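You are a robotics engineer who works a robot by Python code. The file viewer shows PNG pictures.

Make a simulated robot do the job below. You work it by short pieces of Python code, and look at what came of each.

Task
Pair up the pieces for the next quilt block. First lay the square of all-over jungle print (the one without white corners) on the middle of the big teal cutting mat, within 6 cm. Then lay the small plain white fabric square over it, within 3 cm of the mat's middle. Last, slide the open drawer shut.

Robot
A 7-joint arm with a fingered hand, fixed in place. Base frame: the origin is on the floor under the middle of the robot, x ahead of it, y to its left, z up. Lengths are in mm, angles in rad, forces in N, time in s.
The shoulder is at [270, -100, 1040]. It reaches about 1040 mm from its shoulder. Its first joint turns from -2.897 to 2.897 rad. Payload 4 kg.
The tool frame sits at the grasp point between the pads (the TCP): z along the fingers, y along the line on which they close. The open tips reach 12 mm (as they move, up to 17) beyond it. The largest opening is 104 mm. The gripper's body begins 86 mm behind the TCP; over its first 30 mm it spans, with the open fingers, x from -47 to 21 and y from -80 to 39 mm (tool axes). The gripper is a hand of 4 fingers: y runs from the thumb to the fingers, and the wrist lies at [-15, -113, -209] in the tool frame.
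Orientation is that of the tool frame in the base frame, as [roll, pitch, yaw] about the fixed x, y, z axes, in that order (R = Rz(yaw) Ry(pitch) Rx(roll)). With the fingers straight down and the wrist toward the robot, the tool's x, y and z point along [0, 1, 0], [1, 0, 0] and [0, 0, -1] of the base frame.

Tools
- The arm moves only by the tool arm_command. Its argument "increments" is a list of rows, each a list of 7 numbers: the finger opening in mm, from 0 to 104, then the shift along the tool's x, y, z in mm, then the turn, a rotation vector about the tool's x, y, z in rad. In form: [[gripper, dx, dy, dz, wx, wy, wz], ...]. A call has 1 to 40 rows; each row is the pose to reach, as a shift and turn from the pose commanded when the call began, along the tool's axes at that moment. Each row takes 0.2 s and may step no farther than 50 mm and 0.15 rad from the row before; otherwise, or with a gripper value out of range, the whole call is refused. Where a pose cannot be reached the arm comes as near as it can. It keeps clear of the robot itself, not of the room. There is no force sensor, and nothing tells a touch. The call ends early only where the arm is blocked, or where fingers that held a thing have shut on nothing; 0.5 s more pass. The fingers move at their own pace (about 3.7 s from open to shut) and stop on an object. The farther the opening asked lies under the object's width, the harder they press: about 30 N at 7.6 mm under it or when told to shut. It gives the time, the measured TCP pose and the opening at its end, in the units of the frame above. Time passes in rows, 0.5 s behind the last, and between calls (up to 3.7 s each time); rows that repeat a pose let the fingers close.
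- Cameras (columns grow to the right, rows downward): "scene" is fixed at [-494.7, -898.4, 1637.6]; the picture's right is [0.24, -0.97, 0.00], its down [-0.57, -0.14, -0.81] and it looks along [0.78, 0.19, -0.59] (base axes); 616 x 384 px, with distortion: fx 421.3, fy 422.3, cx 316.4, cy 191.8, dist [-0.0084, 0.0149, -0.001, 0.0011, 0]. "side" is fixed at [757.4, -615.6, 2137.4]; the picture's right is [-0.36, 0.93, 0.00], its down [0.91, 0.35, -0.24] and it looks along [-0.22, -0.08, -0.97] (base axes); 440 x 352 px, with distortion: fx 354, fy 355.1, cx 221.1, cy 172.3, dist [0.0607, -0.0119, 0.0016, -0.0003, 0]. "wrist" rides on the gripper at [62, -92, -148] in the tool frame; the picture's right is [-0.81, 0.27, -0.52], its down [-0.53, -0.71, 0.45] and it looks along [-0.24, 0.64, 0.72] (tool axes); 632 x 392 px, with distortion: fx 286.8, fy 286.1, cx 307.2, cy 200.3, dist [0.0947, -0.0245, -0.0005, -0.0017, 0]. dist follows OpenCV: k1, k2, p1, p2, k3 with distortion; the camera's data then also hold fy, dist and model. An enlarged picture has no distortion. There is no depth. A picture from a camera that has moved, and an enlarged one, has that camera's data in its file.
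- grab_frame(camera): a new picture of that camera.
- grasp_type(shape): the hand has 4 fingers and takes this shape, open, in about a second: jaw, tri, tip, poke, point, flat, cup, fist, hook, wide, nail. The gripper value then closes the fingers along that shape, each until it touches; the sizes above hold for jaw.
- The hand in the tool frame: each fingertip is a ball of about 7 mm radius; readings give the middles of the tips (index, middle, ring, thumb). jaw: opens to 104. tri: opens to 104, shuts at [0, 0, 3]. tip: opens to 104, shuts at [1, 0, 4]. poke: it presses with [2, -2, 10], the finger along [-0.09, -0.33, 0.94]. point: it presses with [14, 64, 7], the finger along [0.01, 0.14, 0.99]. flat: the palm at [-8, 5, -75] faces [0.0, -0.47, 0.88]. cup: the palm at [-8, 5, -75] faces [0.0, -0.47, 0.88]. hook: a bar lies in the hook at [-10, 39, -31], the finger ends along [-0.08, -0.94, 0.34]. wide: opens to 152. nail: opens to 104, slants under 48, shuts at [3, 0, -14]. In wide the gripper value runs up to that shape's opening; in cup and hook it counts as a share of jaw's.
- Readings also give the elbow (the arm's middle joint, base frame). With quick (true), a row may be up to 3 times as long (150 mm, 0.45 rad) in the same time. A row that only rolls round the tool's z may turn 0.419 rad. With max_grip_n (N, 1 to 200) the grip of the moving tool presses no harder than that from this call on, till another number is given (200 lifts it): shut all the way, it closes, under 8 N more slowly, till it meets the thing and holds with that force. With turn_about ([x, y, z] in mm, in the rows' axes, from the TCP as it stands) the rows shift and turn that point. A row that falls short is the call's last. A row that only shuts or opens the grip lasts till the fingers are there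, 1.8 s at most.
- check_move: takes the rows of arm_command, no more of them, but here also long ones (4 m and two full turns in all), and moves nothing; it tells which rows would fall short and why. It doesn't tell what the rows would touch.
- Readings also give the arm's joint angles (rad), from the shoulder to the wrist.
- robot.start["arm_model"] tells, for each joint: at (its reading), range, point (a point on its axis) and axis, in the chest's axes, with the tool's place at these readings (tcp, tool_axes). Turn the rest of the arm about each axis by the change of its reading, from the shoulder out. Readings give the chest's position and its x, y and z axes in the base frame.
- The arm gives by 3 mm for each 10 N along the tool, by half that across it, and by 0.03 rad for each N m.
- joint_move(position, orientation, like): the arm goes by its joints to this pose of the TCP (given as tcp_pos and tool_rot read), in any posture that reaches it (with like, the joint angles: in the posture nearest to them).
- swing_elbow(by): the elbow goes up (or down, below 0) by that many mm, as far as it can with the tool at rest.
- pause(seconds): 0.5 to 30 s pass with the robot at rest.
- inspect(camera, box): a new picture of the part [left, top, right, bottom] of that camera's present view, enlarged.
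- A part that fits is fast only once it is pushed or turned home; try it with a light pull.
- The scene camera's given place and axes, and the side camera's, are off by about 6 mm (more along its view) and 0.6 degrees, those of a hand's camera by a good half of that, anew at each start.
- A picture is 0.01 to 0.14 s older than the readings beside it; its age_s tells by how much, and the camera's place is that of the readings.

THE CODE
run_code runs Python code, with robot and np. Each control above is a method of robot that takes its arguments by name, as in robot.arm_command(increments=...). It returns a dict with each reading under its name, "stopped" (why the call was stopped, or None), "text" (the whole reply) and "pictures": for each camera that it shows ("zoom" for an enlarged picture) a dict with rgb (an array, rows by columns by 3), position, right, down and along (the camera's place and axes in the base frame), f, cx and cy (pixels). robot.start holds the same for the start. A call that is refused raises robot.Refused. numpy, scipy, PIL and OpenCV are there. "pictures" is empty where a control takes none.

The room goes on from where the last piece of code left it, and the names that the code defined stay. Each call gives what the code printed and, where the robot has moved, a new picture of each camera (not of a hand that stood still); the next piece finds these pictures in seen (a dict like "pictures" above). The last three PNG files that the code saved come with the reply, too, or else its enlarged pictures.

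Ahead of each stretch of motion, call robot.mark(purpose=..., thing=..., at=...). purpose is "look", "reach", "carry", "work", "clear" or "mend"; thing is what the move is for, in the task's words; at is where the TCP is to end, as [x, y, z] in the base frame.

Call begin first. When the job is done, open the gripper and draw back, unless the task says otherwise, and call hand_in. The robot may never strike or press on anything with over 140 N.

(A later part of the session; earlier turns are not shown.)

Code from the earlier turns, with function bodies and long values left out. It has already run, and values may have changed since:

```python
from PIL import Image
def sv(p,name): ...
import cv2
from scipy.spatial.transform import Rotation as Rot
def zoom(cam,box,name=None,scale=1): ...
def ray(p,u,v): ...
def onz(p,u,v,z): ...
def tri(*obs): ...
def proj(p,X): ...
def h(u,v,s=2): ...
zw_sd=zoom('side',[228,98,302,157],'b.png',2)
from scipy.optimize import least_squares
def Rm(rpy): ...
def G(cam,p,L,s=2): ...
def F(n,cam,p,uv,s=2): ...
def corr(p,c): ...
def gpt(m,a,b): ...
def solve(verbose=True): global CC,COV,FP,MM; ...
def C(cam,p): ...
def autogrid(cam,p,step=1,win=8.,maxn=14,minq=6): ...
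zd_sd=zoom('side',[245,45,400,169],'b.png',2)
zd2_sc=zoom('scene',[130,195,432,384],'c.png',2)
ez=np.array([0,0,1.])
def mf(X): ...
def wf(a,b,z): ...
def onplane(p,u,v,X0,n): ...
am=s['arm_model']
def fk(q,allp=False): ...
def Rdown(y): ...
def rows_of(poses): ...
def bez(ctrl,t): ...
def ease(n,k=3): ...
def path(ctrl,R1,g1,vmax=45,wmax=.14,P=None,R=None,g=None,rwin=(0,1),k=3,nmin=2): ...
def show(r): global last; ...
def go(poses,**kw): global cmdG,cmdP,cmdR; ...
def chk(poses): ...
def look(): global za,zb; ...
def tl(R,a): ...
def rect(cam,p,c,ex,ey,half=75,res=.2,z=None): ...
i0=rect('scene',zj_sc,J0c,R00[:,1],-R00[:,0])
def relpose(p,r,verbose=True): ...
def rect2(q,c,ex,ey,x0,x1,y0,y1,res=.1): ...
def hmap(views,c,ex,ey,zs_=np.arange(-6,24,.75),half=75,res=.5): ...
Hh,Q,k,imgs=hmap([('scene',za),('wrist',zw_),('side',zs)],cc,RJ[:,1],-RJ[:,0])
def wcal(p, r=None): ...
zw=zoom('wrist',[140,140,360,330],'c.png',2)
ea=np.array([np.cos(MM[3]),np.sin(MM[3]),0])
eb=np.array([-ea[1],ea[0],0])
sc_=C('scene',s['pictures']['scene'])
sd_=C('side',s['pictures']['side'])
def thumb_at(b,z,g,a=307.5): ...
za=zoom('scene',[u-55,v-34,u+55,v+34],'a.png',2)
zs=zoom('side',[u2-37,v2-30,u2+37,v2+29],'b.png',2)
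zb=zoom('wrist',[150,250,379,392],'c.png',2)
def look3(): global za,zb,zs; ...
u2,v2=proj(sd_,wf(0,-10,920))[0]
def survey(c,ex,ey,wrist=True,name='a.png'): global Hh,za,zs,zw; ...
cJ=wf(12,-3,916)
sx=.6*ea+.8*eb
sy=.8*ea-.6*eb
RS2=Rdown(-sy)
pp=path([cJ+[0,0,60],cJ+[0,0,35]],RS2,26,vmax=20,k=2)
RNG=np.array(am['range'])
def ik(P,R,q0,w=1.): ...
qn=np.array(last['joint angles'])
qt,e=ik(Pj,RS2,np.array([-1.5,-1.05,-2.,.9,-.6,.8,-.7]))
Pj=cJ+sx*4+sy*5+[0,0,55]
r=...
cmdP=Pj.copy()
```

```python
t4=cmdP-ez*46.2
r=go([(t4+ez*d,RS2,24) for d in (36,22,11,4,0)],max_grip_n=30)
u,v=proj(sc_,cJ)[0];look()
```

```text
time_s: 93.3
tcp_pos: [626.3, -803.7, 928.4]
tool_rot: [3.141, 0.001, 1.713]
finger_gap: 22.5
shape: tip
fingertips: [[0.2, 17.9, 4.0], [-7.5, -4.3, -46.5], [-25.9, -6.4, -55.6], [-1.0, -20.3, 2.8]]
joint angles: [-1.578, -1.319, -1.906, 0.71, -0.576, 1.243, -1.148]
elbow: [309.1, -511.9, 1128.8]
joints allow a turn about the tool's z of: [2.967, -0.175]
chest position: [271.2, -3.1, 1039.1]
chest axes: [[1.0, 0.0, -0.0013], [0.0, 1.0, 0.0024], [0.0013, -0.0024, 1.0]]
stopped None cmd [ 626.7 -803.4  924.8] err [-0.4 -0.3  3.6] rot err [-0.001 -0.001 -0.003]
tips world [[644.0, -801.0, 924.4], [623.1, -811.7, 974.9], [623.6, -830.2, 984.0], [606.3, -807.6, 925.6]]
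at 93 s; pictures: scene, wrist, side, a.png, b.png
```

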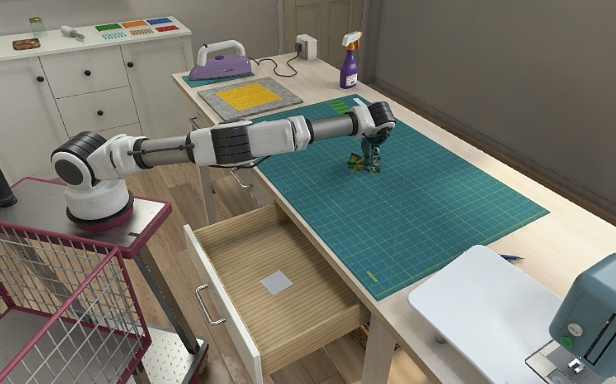

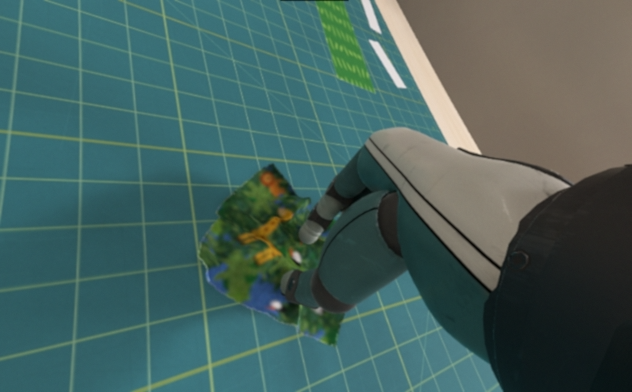

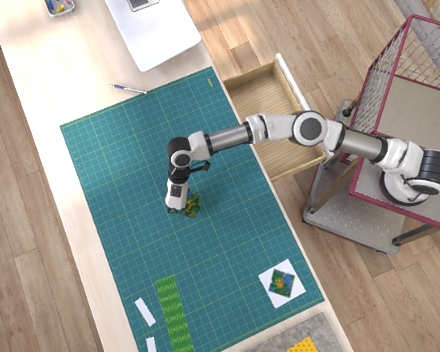

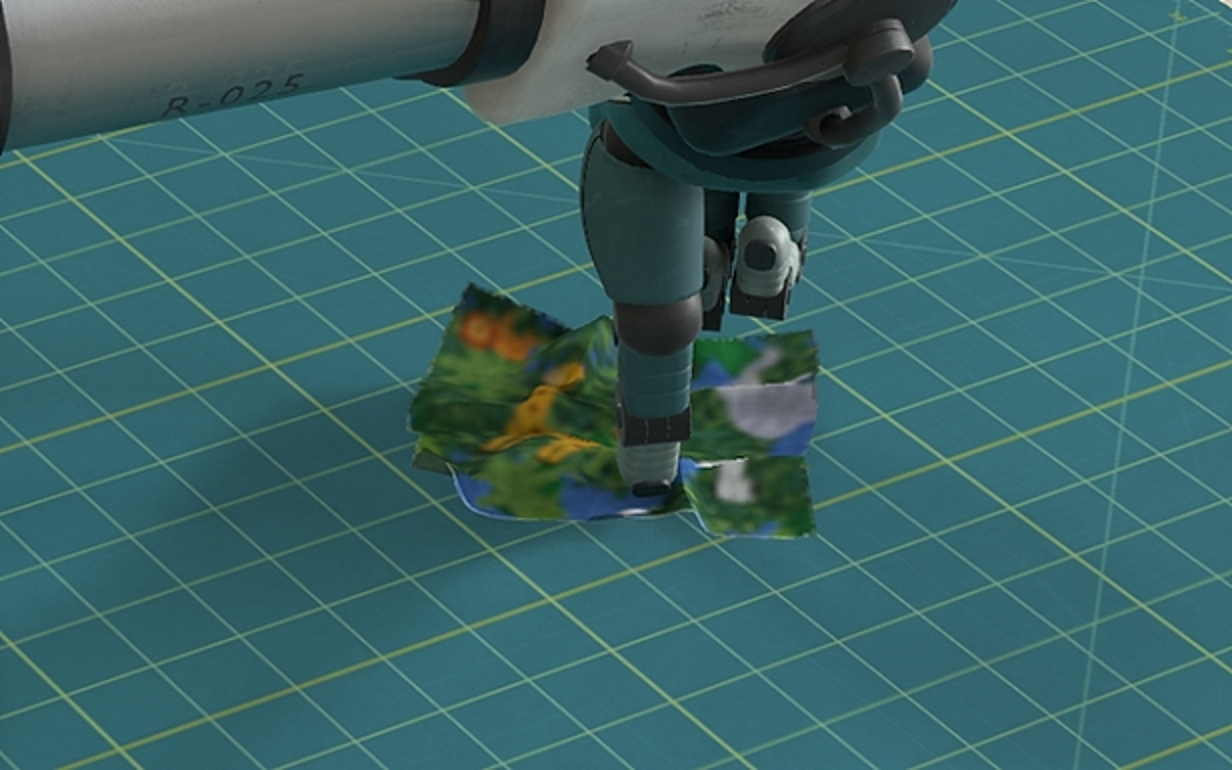

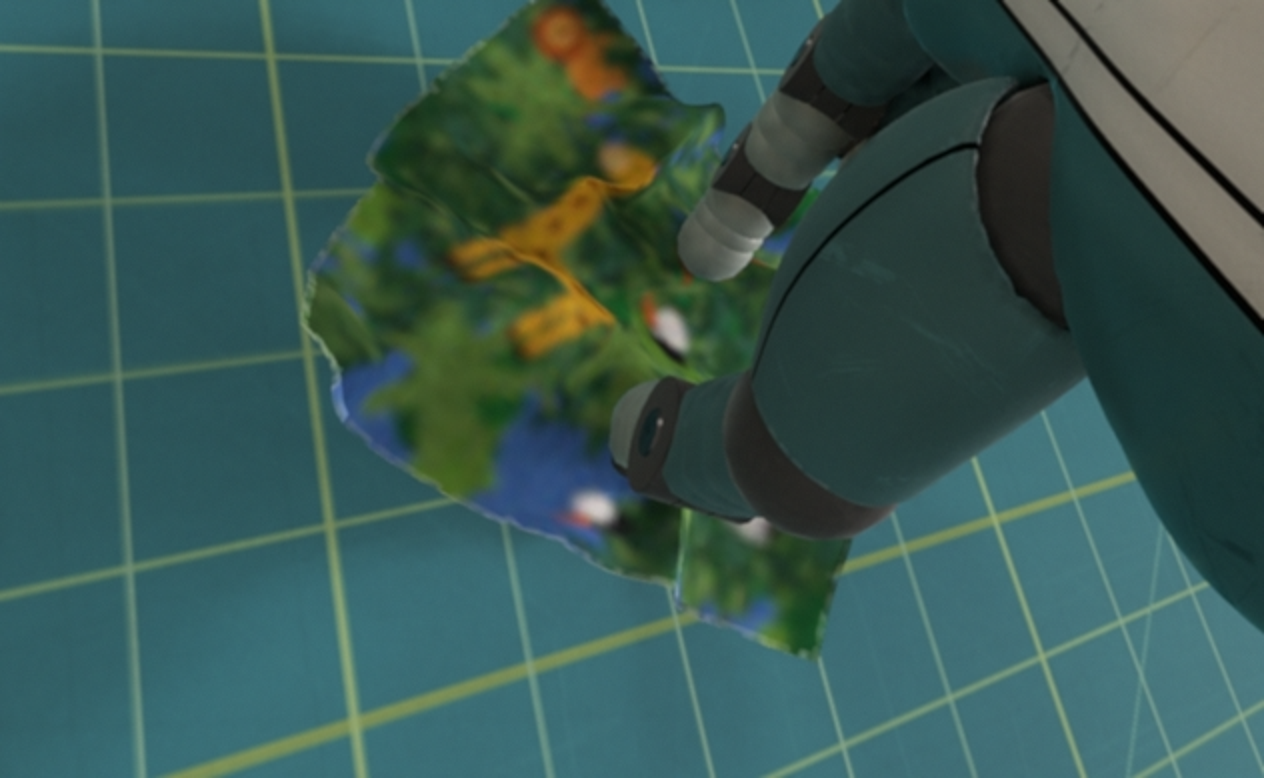

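```python
r=go([(t4,RS2,28),(t4-ez*.2,RS2,32)])
look()
```

```text
time_s: 94.4
tcp_pos: [627.1, -803.0, 927.5]
tool_rot: [3.139, -0.001, 1.713]
finger_gap: 35.0
shape: tip
fingertips: [[-0.1, 23.0, 3.1], [-7.5, -4.3, -46.5], [-25.0, -6.8, -56.4], [0.8, -24.6, 3.3]]
joint angles: [-1.576, -1.321, -1.906, 0.71, -0.574, 1.243, -1.15]
elbow: [309.8, -512.0, 1133.1]
joints allow a turn about the tool's z of: [2.967, -0.175]
chest position: [271.2, -3.2, 1039.1]
chest axes: [[1.0, 0.0, -0.0013], [0.0, 1.0, 0.0025], [0.0013, -0.0025, 1.0]]
stopped None cmd [ 626.7 -803.4  924.6] err [0.4 0.4 2.9] rot err [-0.003  0.001 -0.003]
tips world [[649.9, -799.8, 924.5], [623.8, -811.1, 974.0], [623.8, -828.8, 983.9], [602.6, -805.7, 924.1]]
at 96 s; pictures: scene, wrist, side, a.png, b.png
```

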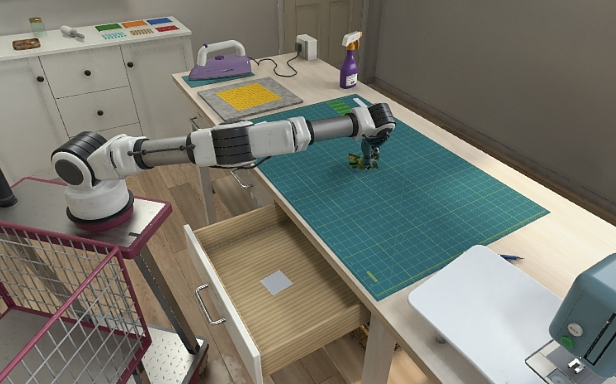

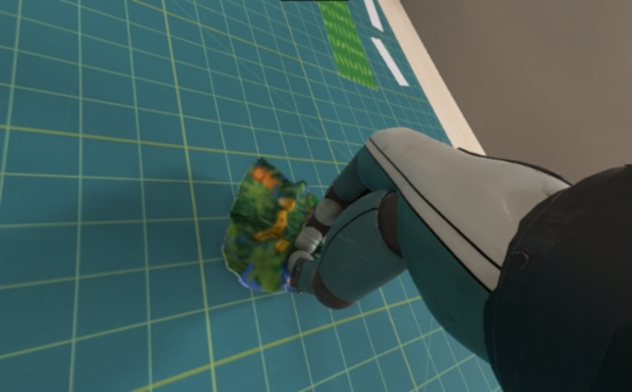

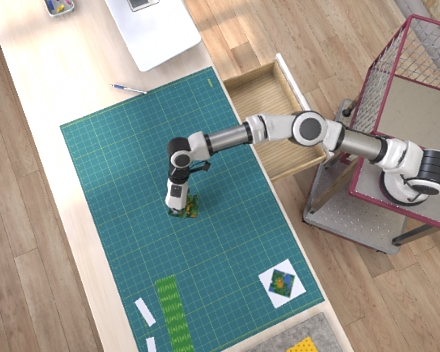

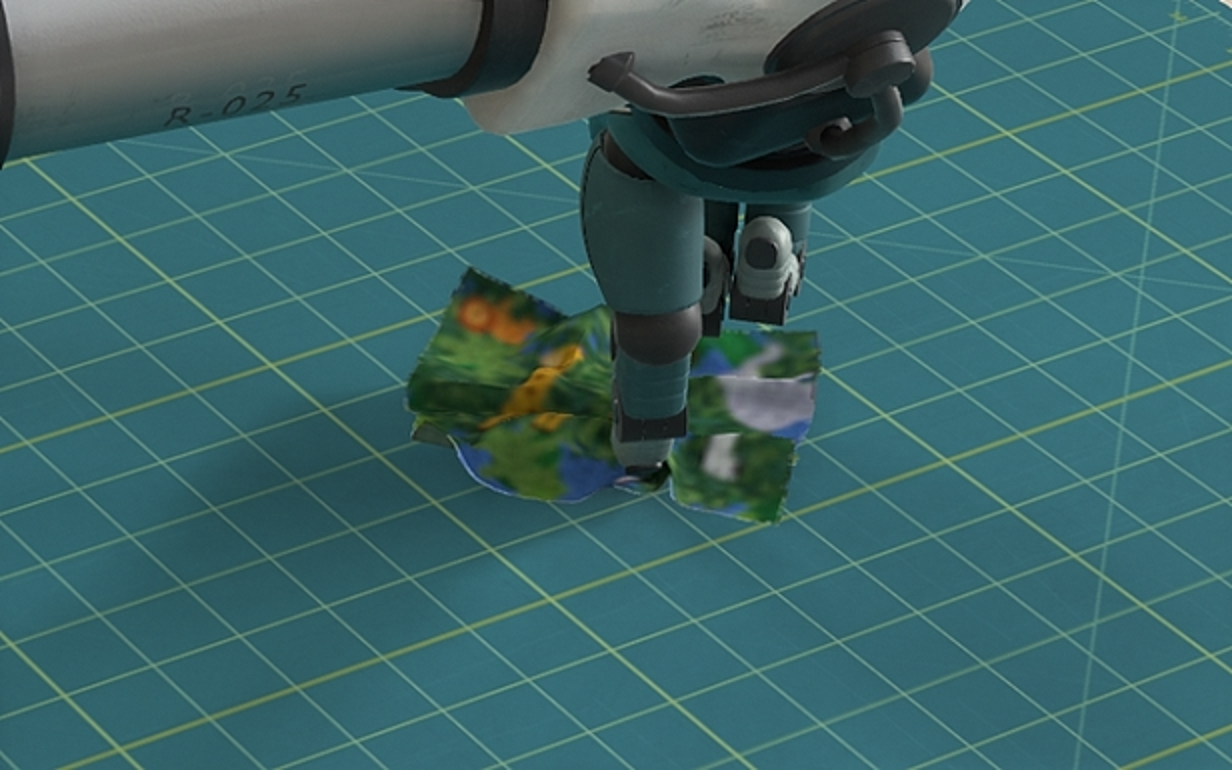

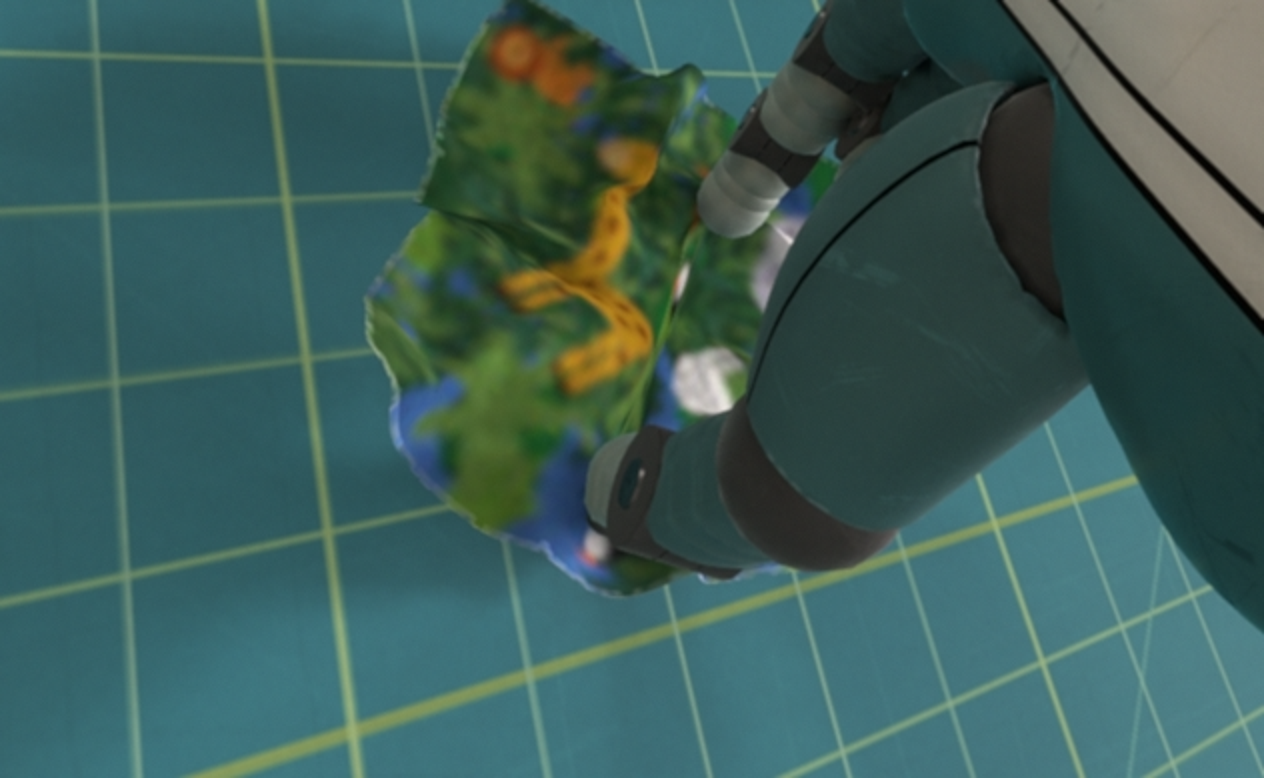

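```python
r=robot.grab_frame(camera='wrist');print(r['text'],r.keys())
c=robot.check_move(increments=[[32,0,0,0,0,0,0]]);print(c['text'])
look();zs=zoom('side',[u2-37,v2-30,u2+37,v2+29],'c.png',2)
```

```text
taken dict_keys(['stopped', 'text', 'taken', 'pictures'])
every row is in reach
fingertips at the last pose, as now bent (base frame): [[655.0, -801.0, 921.0], [624.0, -813.0, 972.0], [623.0, -829.0, 980.0], [597.0, -809.0, 922.0]]
at 97 s; pictures: scene, wrist, side, a.png, b.png, c.png
```

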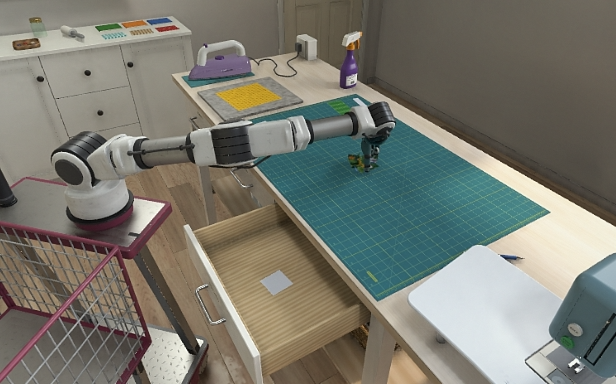

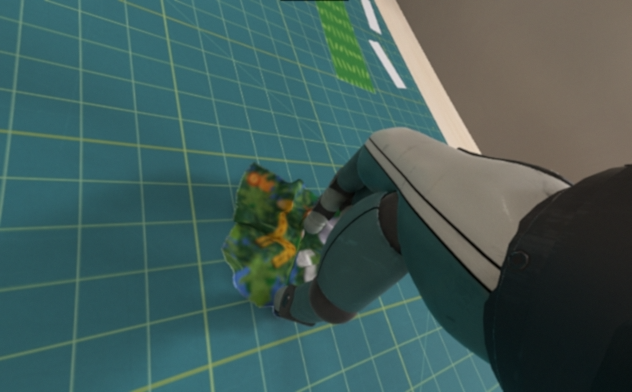

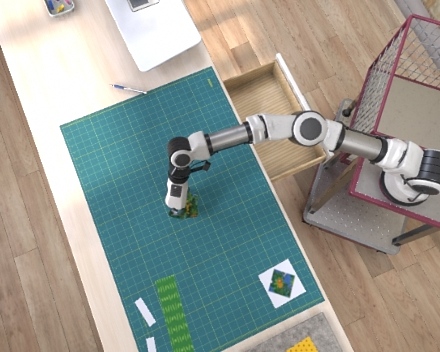

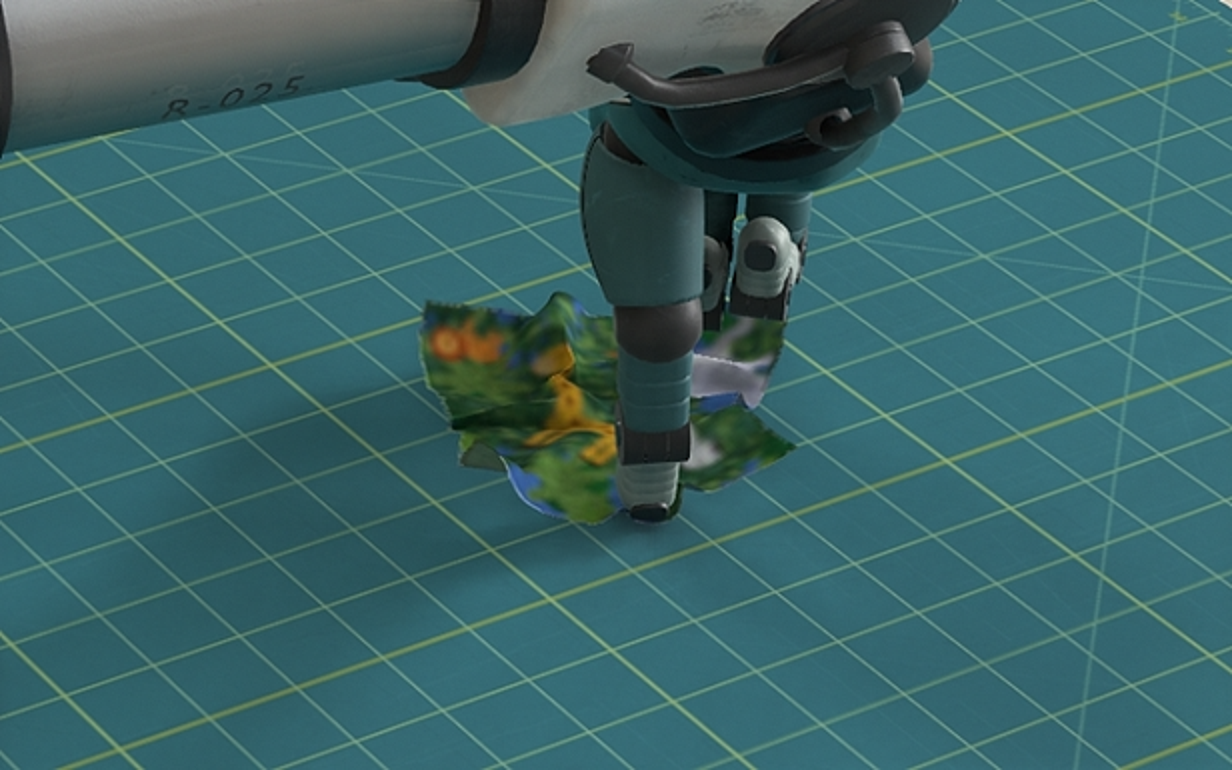

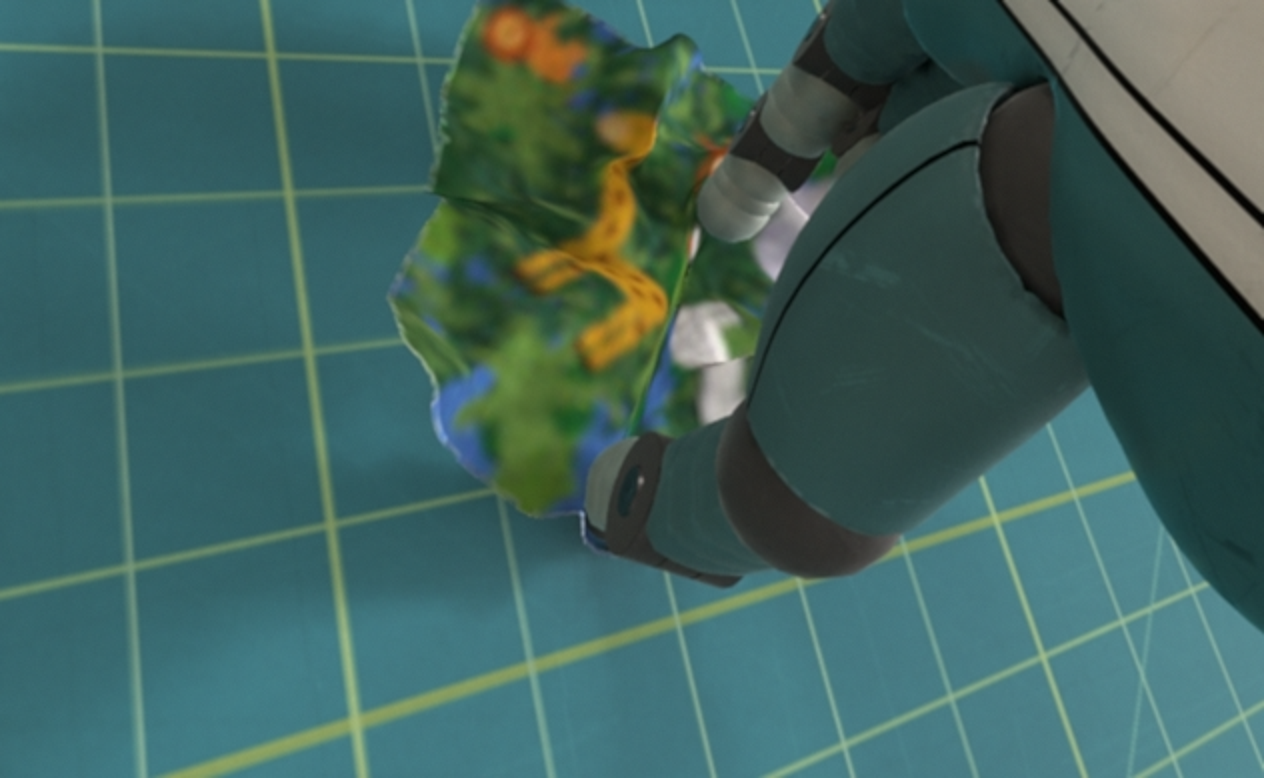

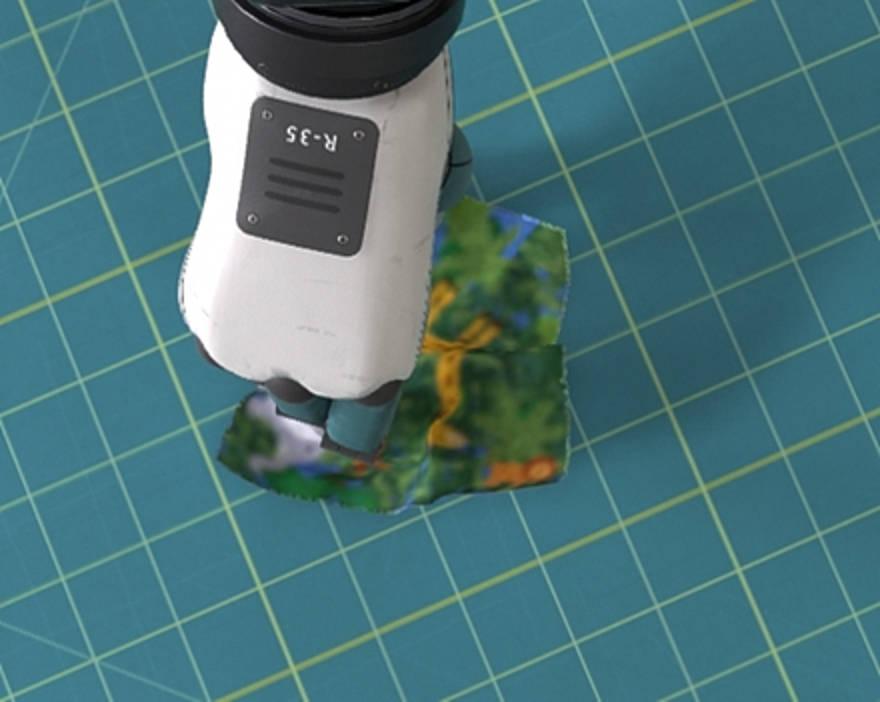

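```python
robot.mark(purpose='mend',thing='square of all-over jungle print',at=[float(x) for x in t4+ez*50+sx*20])
r=go([(t4+ez*20,RS2,32),(t4+ez*38+sx*6,RS2,32),(t4+ez*50+sx*20,RS2,32)])
survey(cJ,sx,sy,name='c.png');look()
```

```text
time_s: 98.3
tcp_pos: [630.3, -822.8, 974.9]
tool_rot: [3.139, -0.001, 1.713]
finger_gap: 33.1
shape: tip
fingertips: [[-0.3, 23.5, 3.4], [-9.2, -3.5, -46.6], [-25.2, -7.4, -55.2], [1.0, -24.7, 3.8]]
joint angles: [-1.808, -1.358, -1.902, 0.182, -0.586, 1.531, -1.269]
elbow: [403.0, -497.5, 1118.2]
joints allow a turn about the tool's z of: [0.0, 0.0]
chest position: [271.5, -3.5, 1039.0]
chest axes: [[1.0, 0.0001, -0.0016], [-0.0001, 1.0, 0.0028], [0.0016, -0.0028, 1.0]]
stopped None cmd [ 629.5 -823.2  974.8] err [0.8 0.4 0.1] rot err [-0.003  0.001 -0.003]
tips world [[653.6, -819.8, 971.6], [628.0, -832.5, 1021.5], [626.4, -848.9, 1030.1], [605.7, -825.3, 971.0]]
wrist 94 [-1.628  0.471] [0.488 0.373]
read [630.3, -822.8, 974.9] seen [ 629.4 -823.4  974.4] drot [-0.001  0.001 -0.002] tip bottoms [np.float64(964.0), np.float64(1014.0), np.float64(1022.6), np.float64(962.6)] rms 0.25
at 98 s; pictures: scene, wrist, side, c.png, a.png, b.png
```

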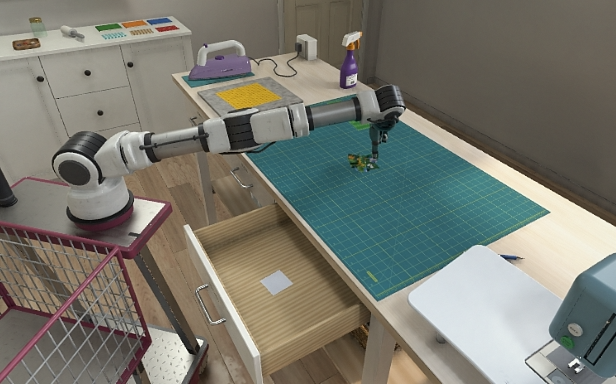

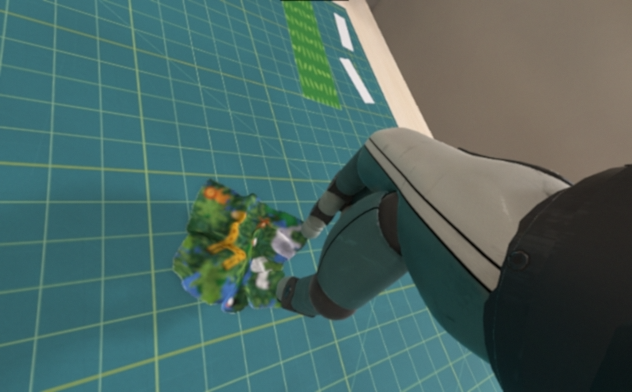

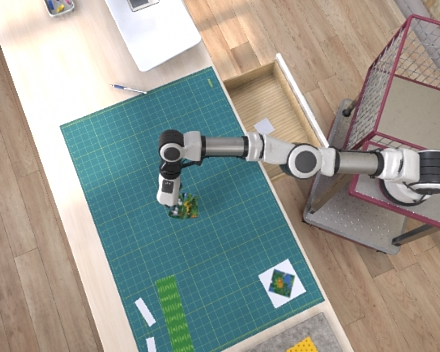

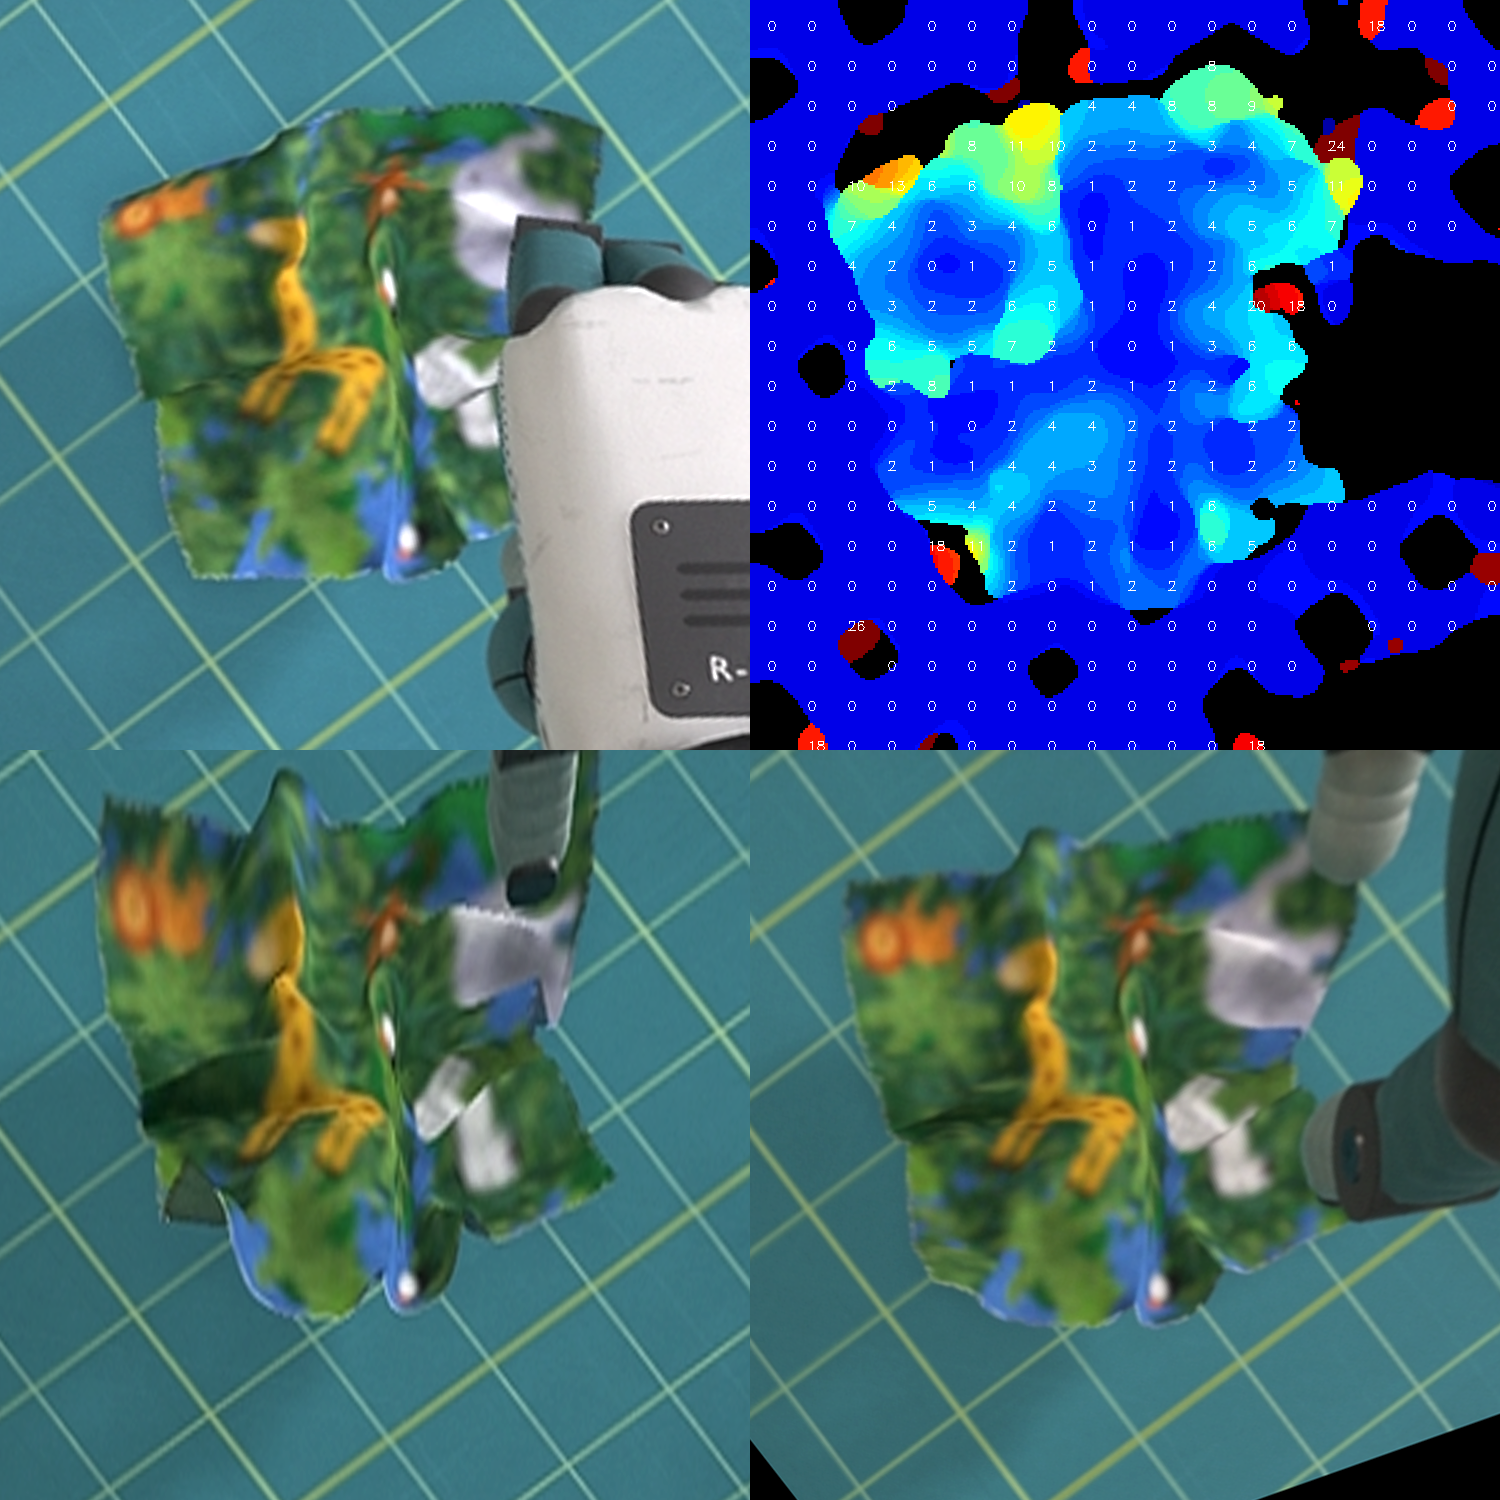

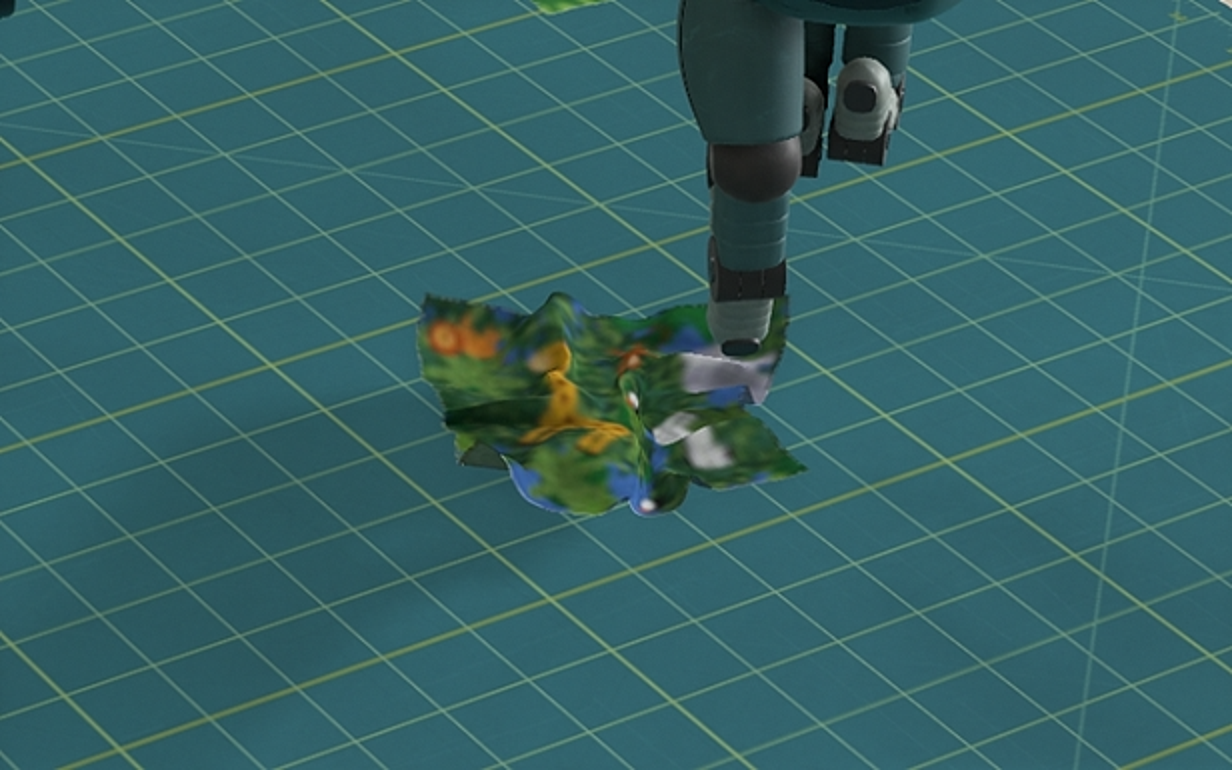

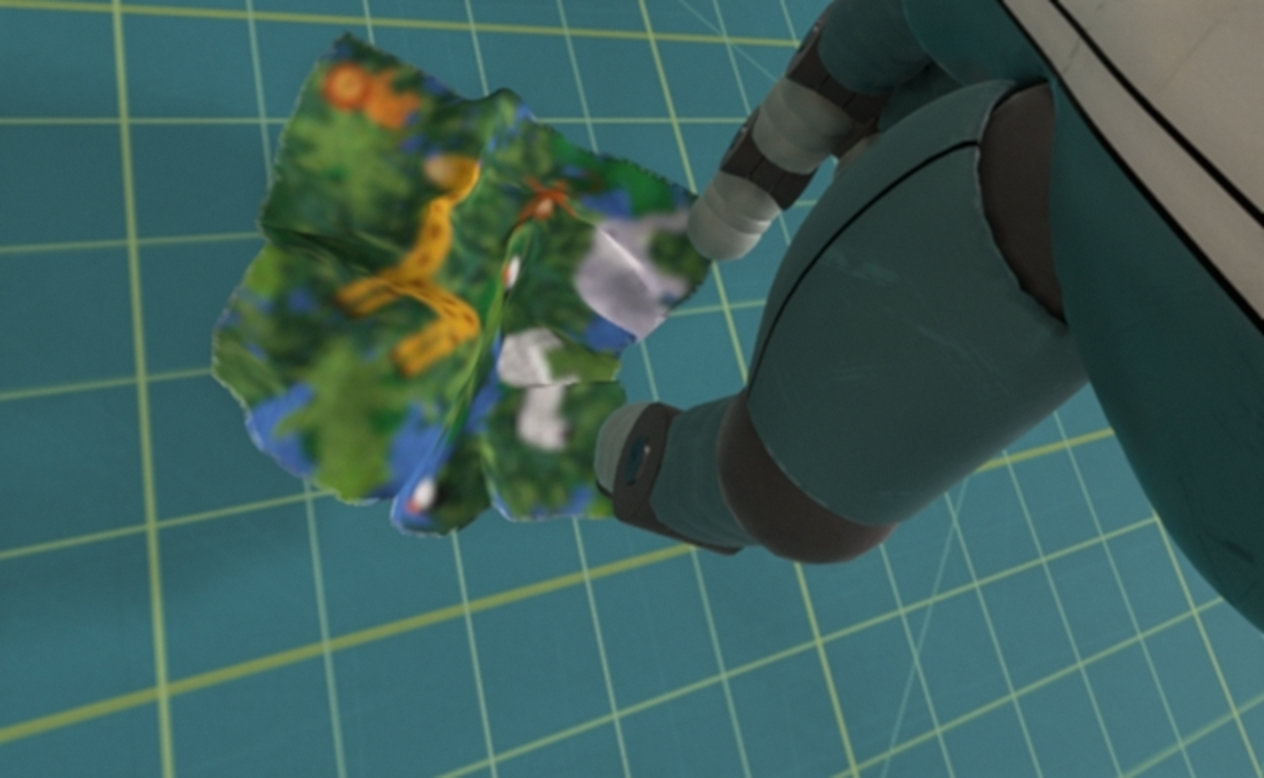

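```python
Wc=np.array([FP['W%d'%i] for i in range(4)]);print(mf(Wc))
zf=Wc[:,2].mean()
Bd=C('side',zd_sd)
for q in [(164,148),(255,320),(420,635)]: print('wall foot',mf(onz(Bd,*h(*q),zf-.3)))
Bw=C('side',zw_sd)
for q in [(694,3),(878,355)]: print('wall foot',mf(onz(Bw,*h(*q),zf-.3)))
Ad=C('scene',zd2_sc)
for n,a,b in [('front outer L',(218,125),(509,621)),('front inner L',(238,118),(491,630)),('front outer R',(503,661),(200,45)),('front inner R',(531,648),(183,52)),('box R',(535,647),(178,81))]:
    X,e=tri((Ad,*h(*a)),(Bd,*h(*b)));print(n,e,mf(X))
psi=np.radians(29)
RW0=Rdown(ea*np.cos(psi)+eb*np.sin(psi))
def RW(t=0,lean=17,R0_=None): return (RW0 if R0_ is None else R0_)@Rot.from_rotvec([t,0,0]).as_matrix()@Rot.from_rotvec([0,-np.radians(lean),0]).as_matrix()
w1=(Wc[1]-Wc[0]);w1/=np.linalg.norm(w1);w2=(Wc[3]-Wc[0]);w2/=np.linalg.norm(w2)
Ip=Wc[0]+w1*25+w2*10;print('index spot',mf(Ip))
IDX=np.array([0,21.5,3.9])
tw=np.array([Ip[0],Ip[1],zf+1.5+7])-RW(.06)@IDX
hv=tw+ez*22
pp=path([cmdP+[-90,70,40],tw+[0,0,260]-eb*25,tw+[0,0,170]-eb*20,hv],RW(.06),28,vmax=42,k=3,rwin=(0,.7))
for P,R,g in pp: print(mf(P),'cam',mf(P+R@[62,-92,-148]),'knuckle',mf(P+R@[10,55,-45]))
c=chk(pp)
```

```text
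[[ 157.7 -386.   782.3]
 [ 220.3 -377.1  781.9]
 [ 228.9 -439.7  781.7]
 [ 166.6 -448.6  781.9]]
wall foot [ 403.7 -554.9  781.6]
wall foot [ 253.1 -555.   781.6]
wall foot [  -5.8 -554.3  781.6]
wall foot [ 272.2 -552.3  781.6]
wall foot [ 130.5 -551.8  781.6]
front outer L [0.6, 0.6] [ -35.3 -575.5  878.3]
front inner L [0.5, 0.5] [ -35.9 -561.9  878.1]
front outer R [0.1, 0.1] [ 421.3 -576.1  878.1]
front inner R [0.6, 0.6] [ 421.5 -562.1  878.1]
box R [0.6, 0.6] [ 411.2 -556.2  860.5]
index spot [ 183.8 -392.4  782.1]
[ 31.5   5.5 977.4] cam [  62.7 -100.3 1125.8] knuckle [ -17.8   32.6 1022. ]
[ 34.3  -9.9 982.1] cam [  55.1 -117.3 1131.3] knuckle [ -13.3   21.1 1025.9]
[ 39.3 -33.2 988.1] cam [  44.4 -141.2 1138.2] knuckle [  -5.2    3.5 1030.8]
[ 46.1 -60.4 994.1] cam [  32.7 -166.8 1144.8] knuckle [   6.   -17.6 1035.5]
[ 53.5 -87.6 999.2] cam [  22.1 -189.9 1150. ] knuckle [  18.7  -39.4 1039.4]
[  61.3 -114.8 1003.4] cam [  12.6 -210.7 1153.9] knuckle [  32.5  -62.  1042.5]
[  69.5 -142.1 1006.9] cam [   4.5 -229.1 1156.6] knuckle [  47.3  -85.5 1045. ]
[  77.9 -169.3 1009.5] cam [  -1.9 -245.4 1158. ] knuckle [  62.8 -109.9 1046.7]
[  86.5 -196.6 1011.2] cam [  -6.4 -259.8 1158.1] knuckle [  78.8 -135.3 1047.8]
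[  95.4 -223.8 1011.8] cam [  -8.7 -272.5 1156.7] knuckle [  95.3 -161.8 1047.9]
[ 104.4 -251.  1011.3] cam [  -8.8 -283.8 1153.8] knuckle [ 112.  -189.3 1047. ]
[ 113.6 -278.1 1009.1] cam [  -6.4 -293.8 1149. ] knuckle [ 128.7 -217.6 1044.8]
[ 122.9 -304.8 1005. ] cam [  -1.4 -302.9 1142. ] knuckle [ 145.3 -246.8 1040.7]
[ 132.2 -331.1  998.2] cam [   6.1 -311.  1132.1] knuckle [ 161.5 -276.3 1034.2]
[ 141.3 -356.   987.6] cam [  16.1 -317.8 1118.2] knuckle [ 177.  -305.5 1024. ]
[ 149.7 -378.2  971.7] cam [  26.1 -329.5 1100.4] knuckle [ 188.8 -330.6 1008.4]
[ 156.6 -395.1  949.7] cam [  33.  -346.3 1078.4] knuckle [ 195.7 -347.4  986.5]
[ 161.  -404.6  923.2] cam [  37.5 -355.9 1051.9] knuckle [ 200.2 -357.   959.9]
[ 163.4 -407.9  894.9] cam [  39.8 -359.1 1023.6] knuckle [ 202.5 -360.2  931.6]
[ 164.4 -407.2  866.3] cam [  40.8 -358.4  995. ] knuckle [ 203.5 -359.5  903. ]
[ 164.7 -404.8  841.8] cam [  41.1 -356.   970.5] knuckle [ 203.8 -357.1  878.6]
[ 164.7 -402.7  825.6] cam [  41.1 -354.   954.3] knuckle [ 203.8 -355.1  862.3]
[ 164.7 -401.6  817.5] cam [  41.1 -352.9  946.2] knuckle [ 203.8 -354.   854.2]
23 every row is in reach
fingertips at the last pose, as now bent (base frame): [[234.0, -645.0, 812.0], [247.0, -624.0, 865.0], [235.0, -618.0, 878.0], [248.0, -600.0, 816.0]]
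at 98 s; pictures: scene, wrist, side
```

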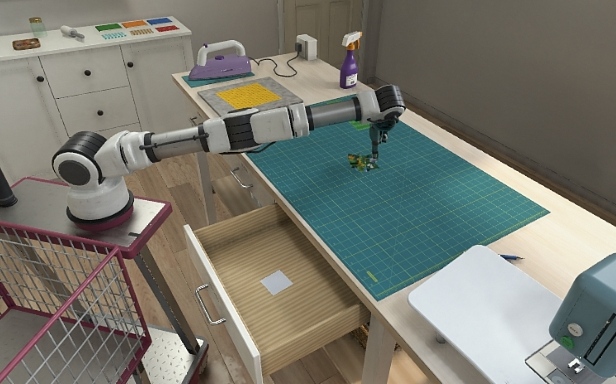

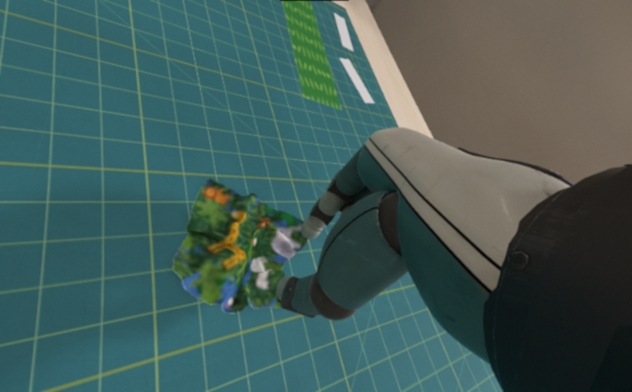

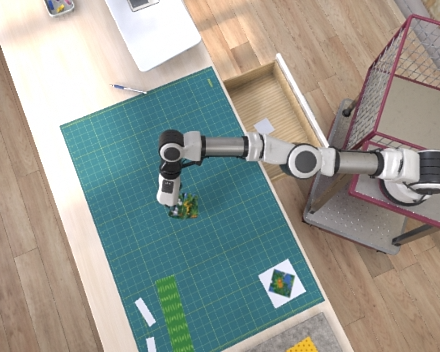

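```python
robot.mark(purpose='reach',thing='small plain white fabric square',at=[float(x) for x in tw])
r=go(pp)
def lookw(c):
    global za,zs,zb
    u,v=proj(sc_,c)[0];u2,v2=proj(sd_,c)[0]
    za=zoom('scene',[u-51,v-36,u+51,v+28],'a.png',2);zs=zoom('side',[u2-37,v2-30,u2+37,v2+29],'b.png',2);zb=zoom('wrist',[190,190,410,350],'c.png',2)
lookw(Wc.mean(0))
```

```text
time_s: 103.4
tcp_pos: [242.3, -622.5, 818.2]
tool_rot: [-3.078, 0.298, -0.265]
finger_gap: 26.1
shape: tip
fingertips: [[-0.4, 20.5, 3.4], [-9.2, -3.5, -46.6], [-25.2, -7.4, -55.2], [-0.4, -20.7, 4.0]]
joint angles: [-0.942, -0.841, -2.227, 2.19, -1.892, 1.021, 1.789]
elbow: [101.3, -387.8, 1303.9]
joints allow a turn about the tool's z of: [1.92, -0.873]
chest position: [271.0, -2.8, 1039.1]
chest axes: [[1.0, 0.0, -0.0011], [0.0, 1.0, 0.0021], [0.0011, -0.0021, 1.0]]
stopped None cmd [ 241.8 -623.7  817.5] err [0.5 1.2 0.7] rot err [ 0.001 -0.002  0.001]
tips world [[235.3, -641.6, 813.8], [247.2, -623.3, 865.6], [235.8, -616.7, 878.7], [246.6, -602.0, 815.8]]
at 103 s; pictures: scene, wrist, side, a.png, b.png, c.png
```

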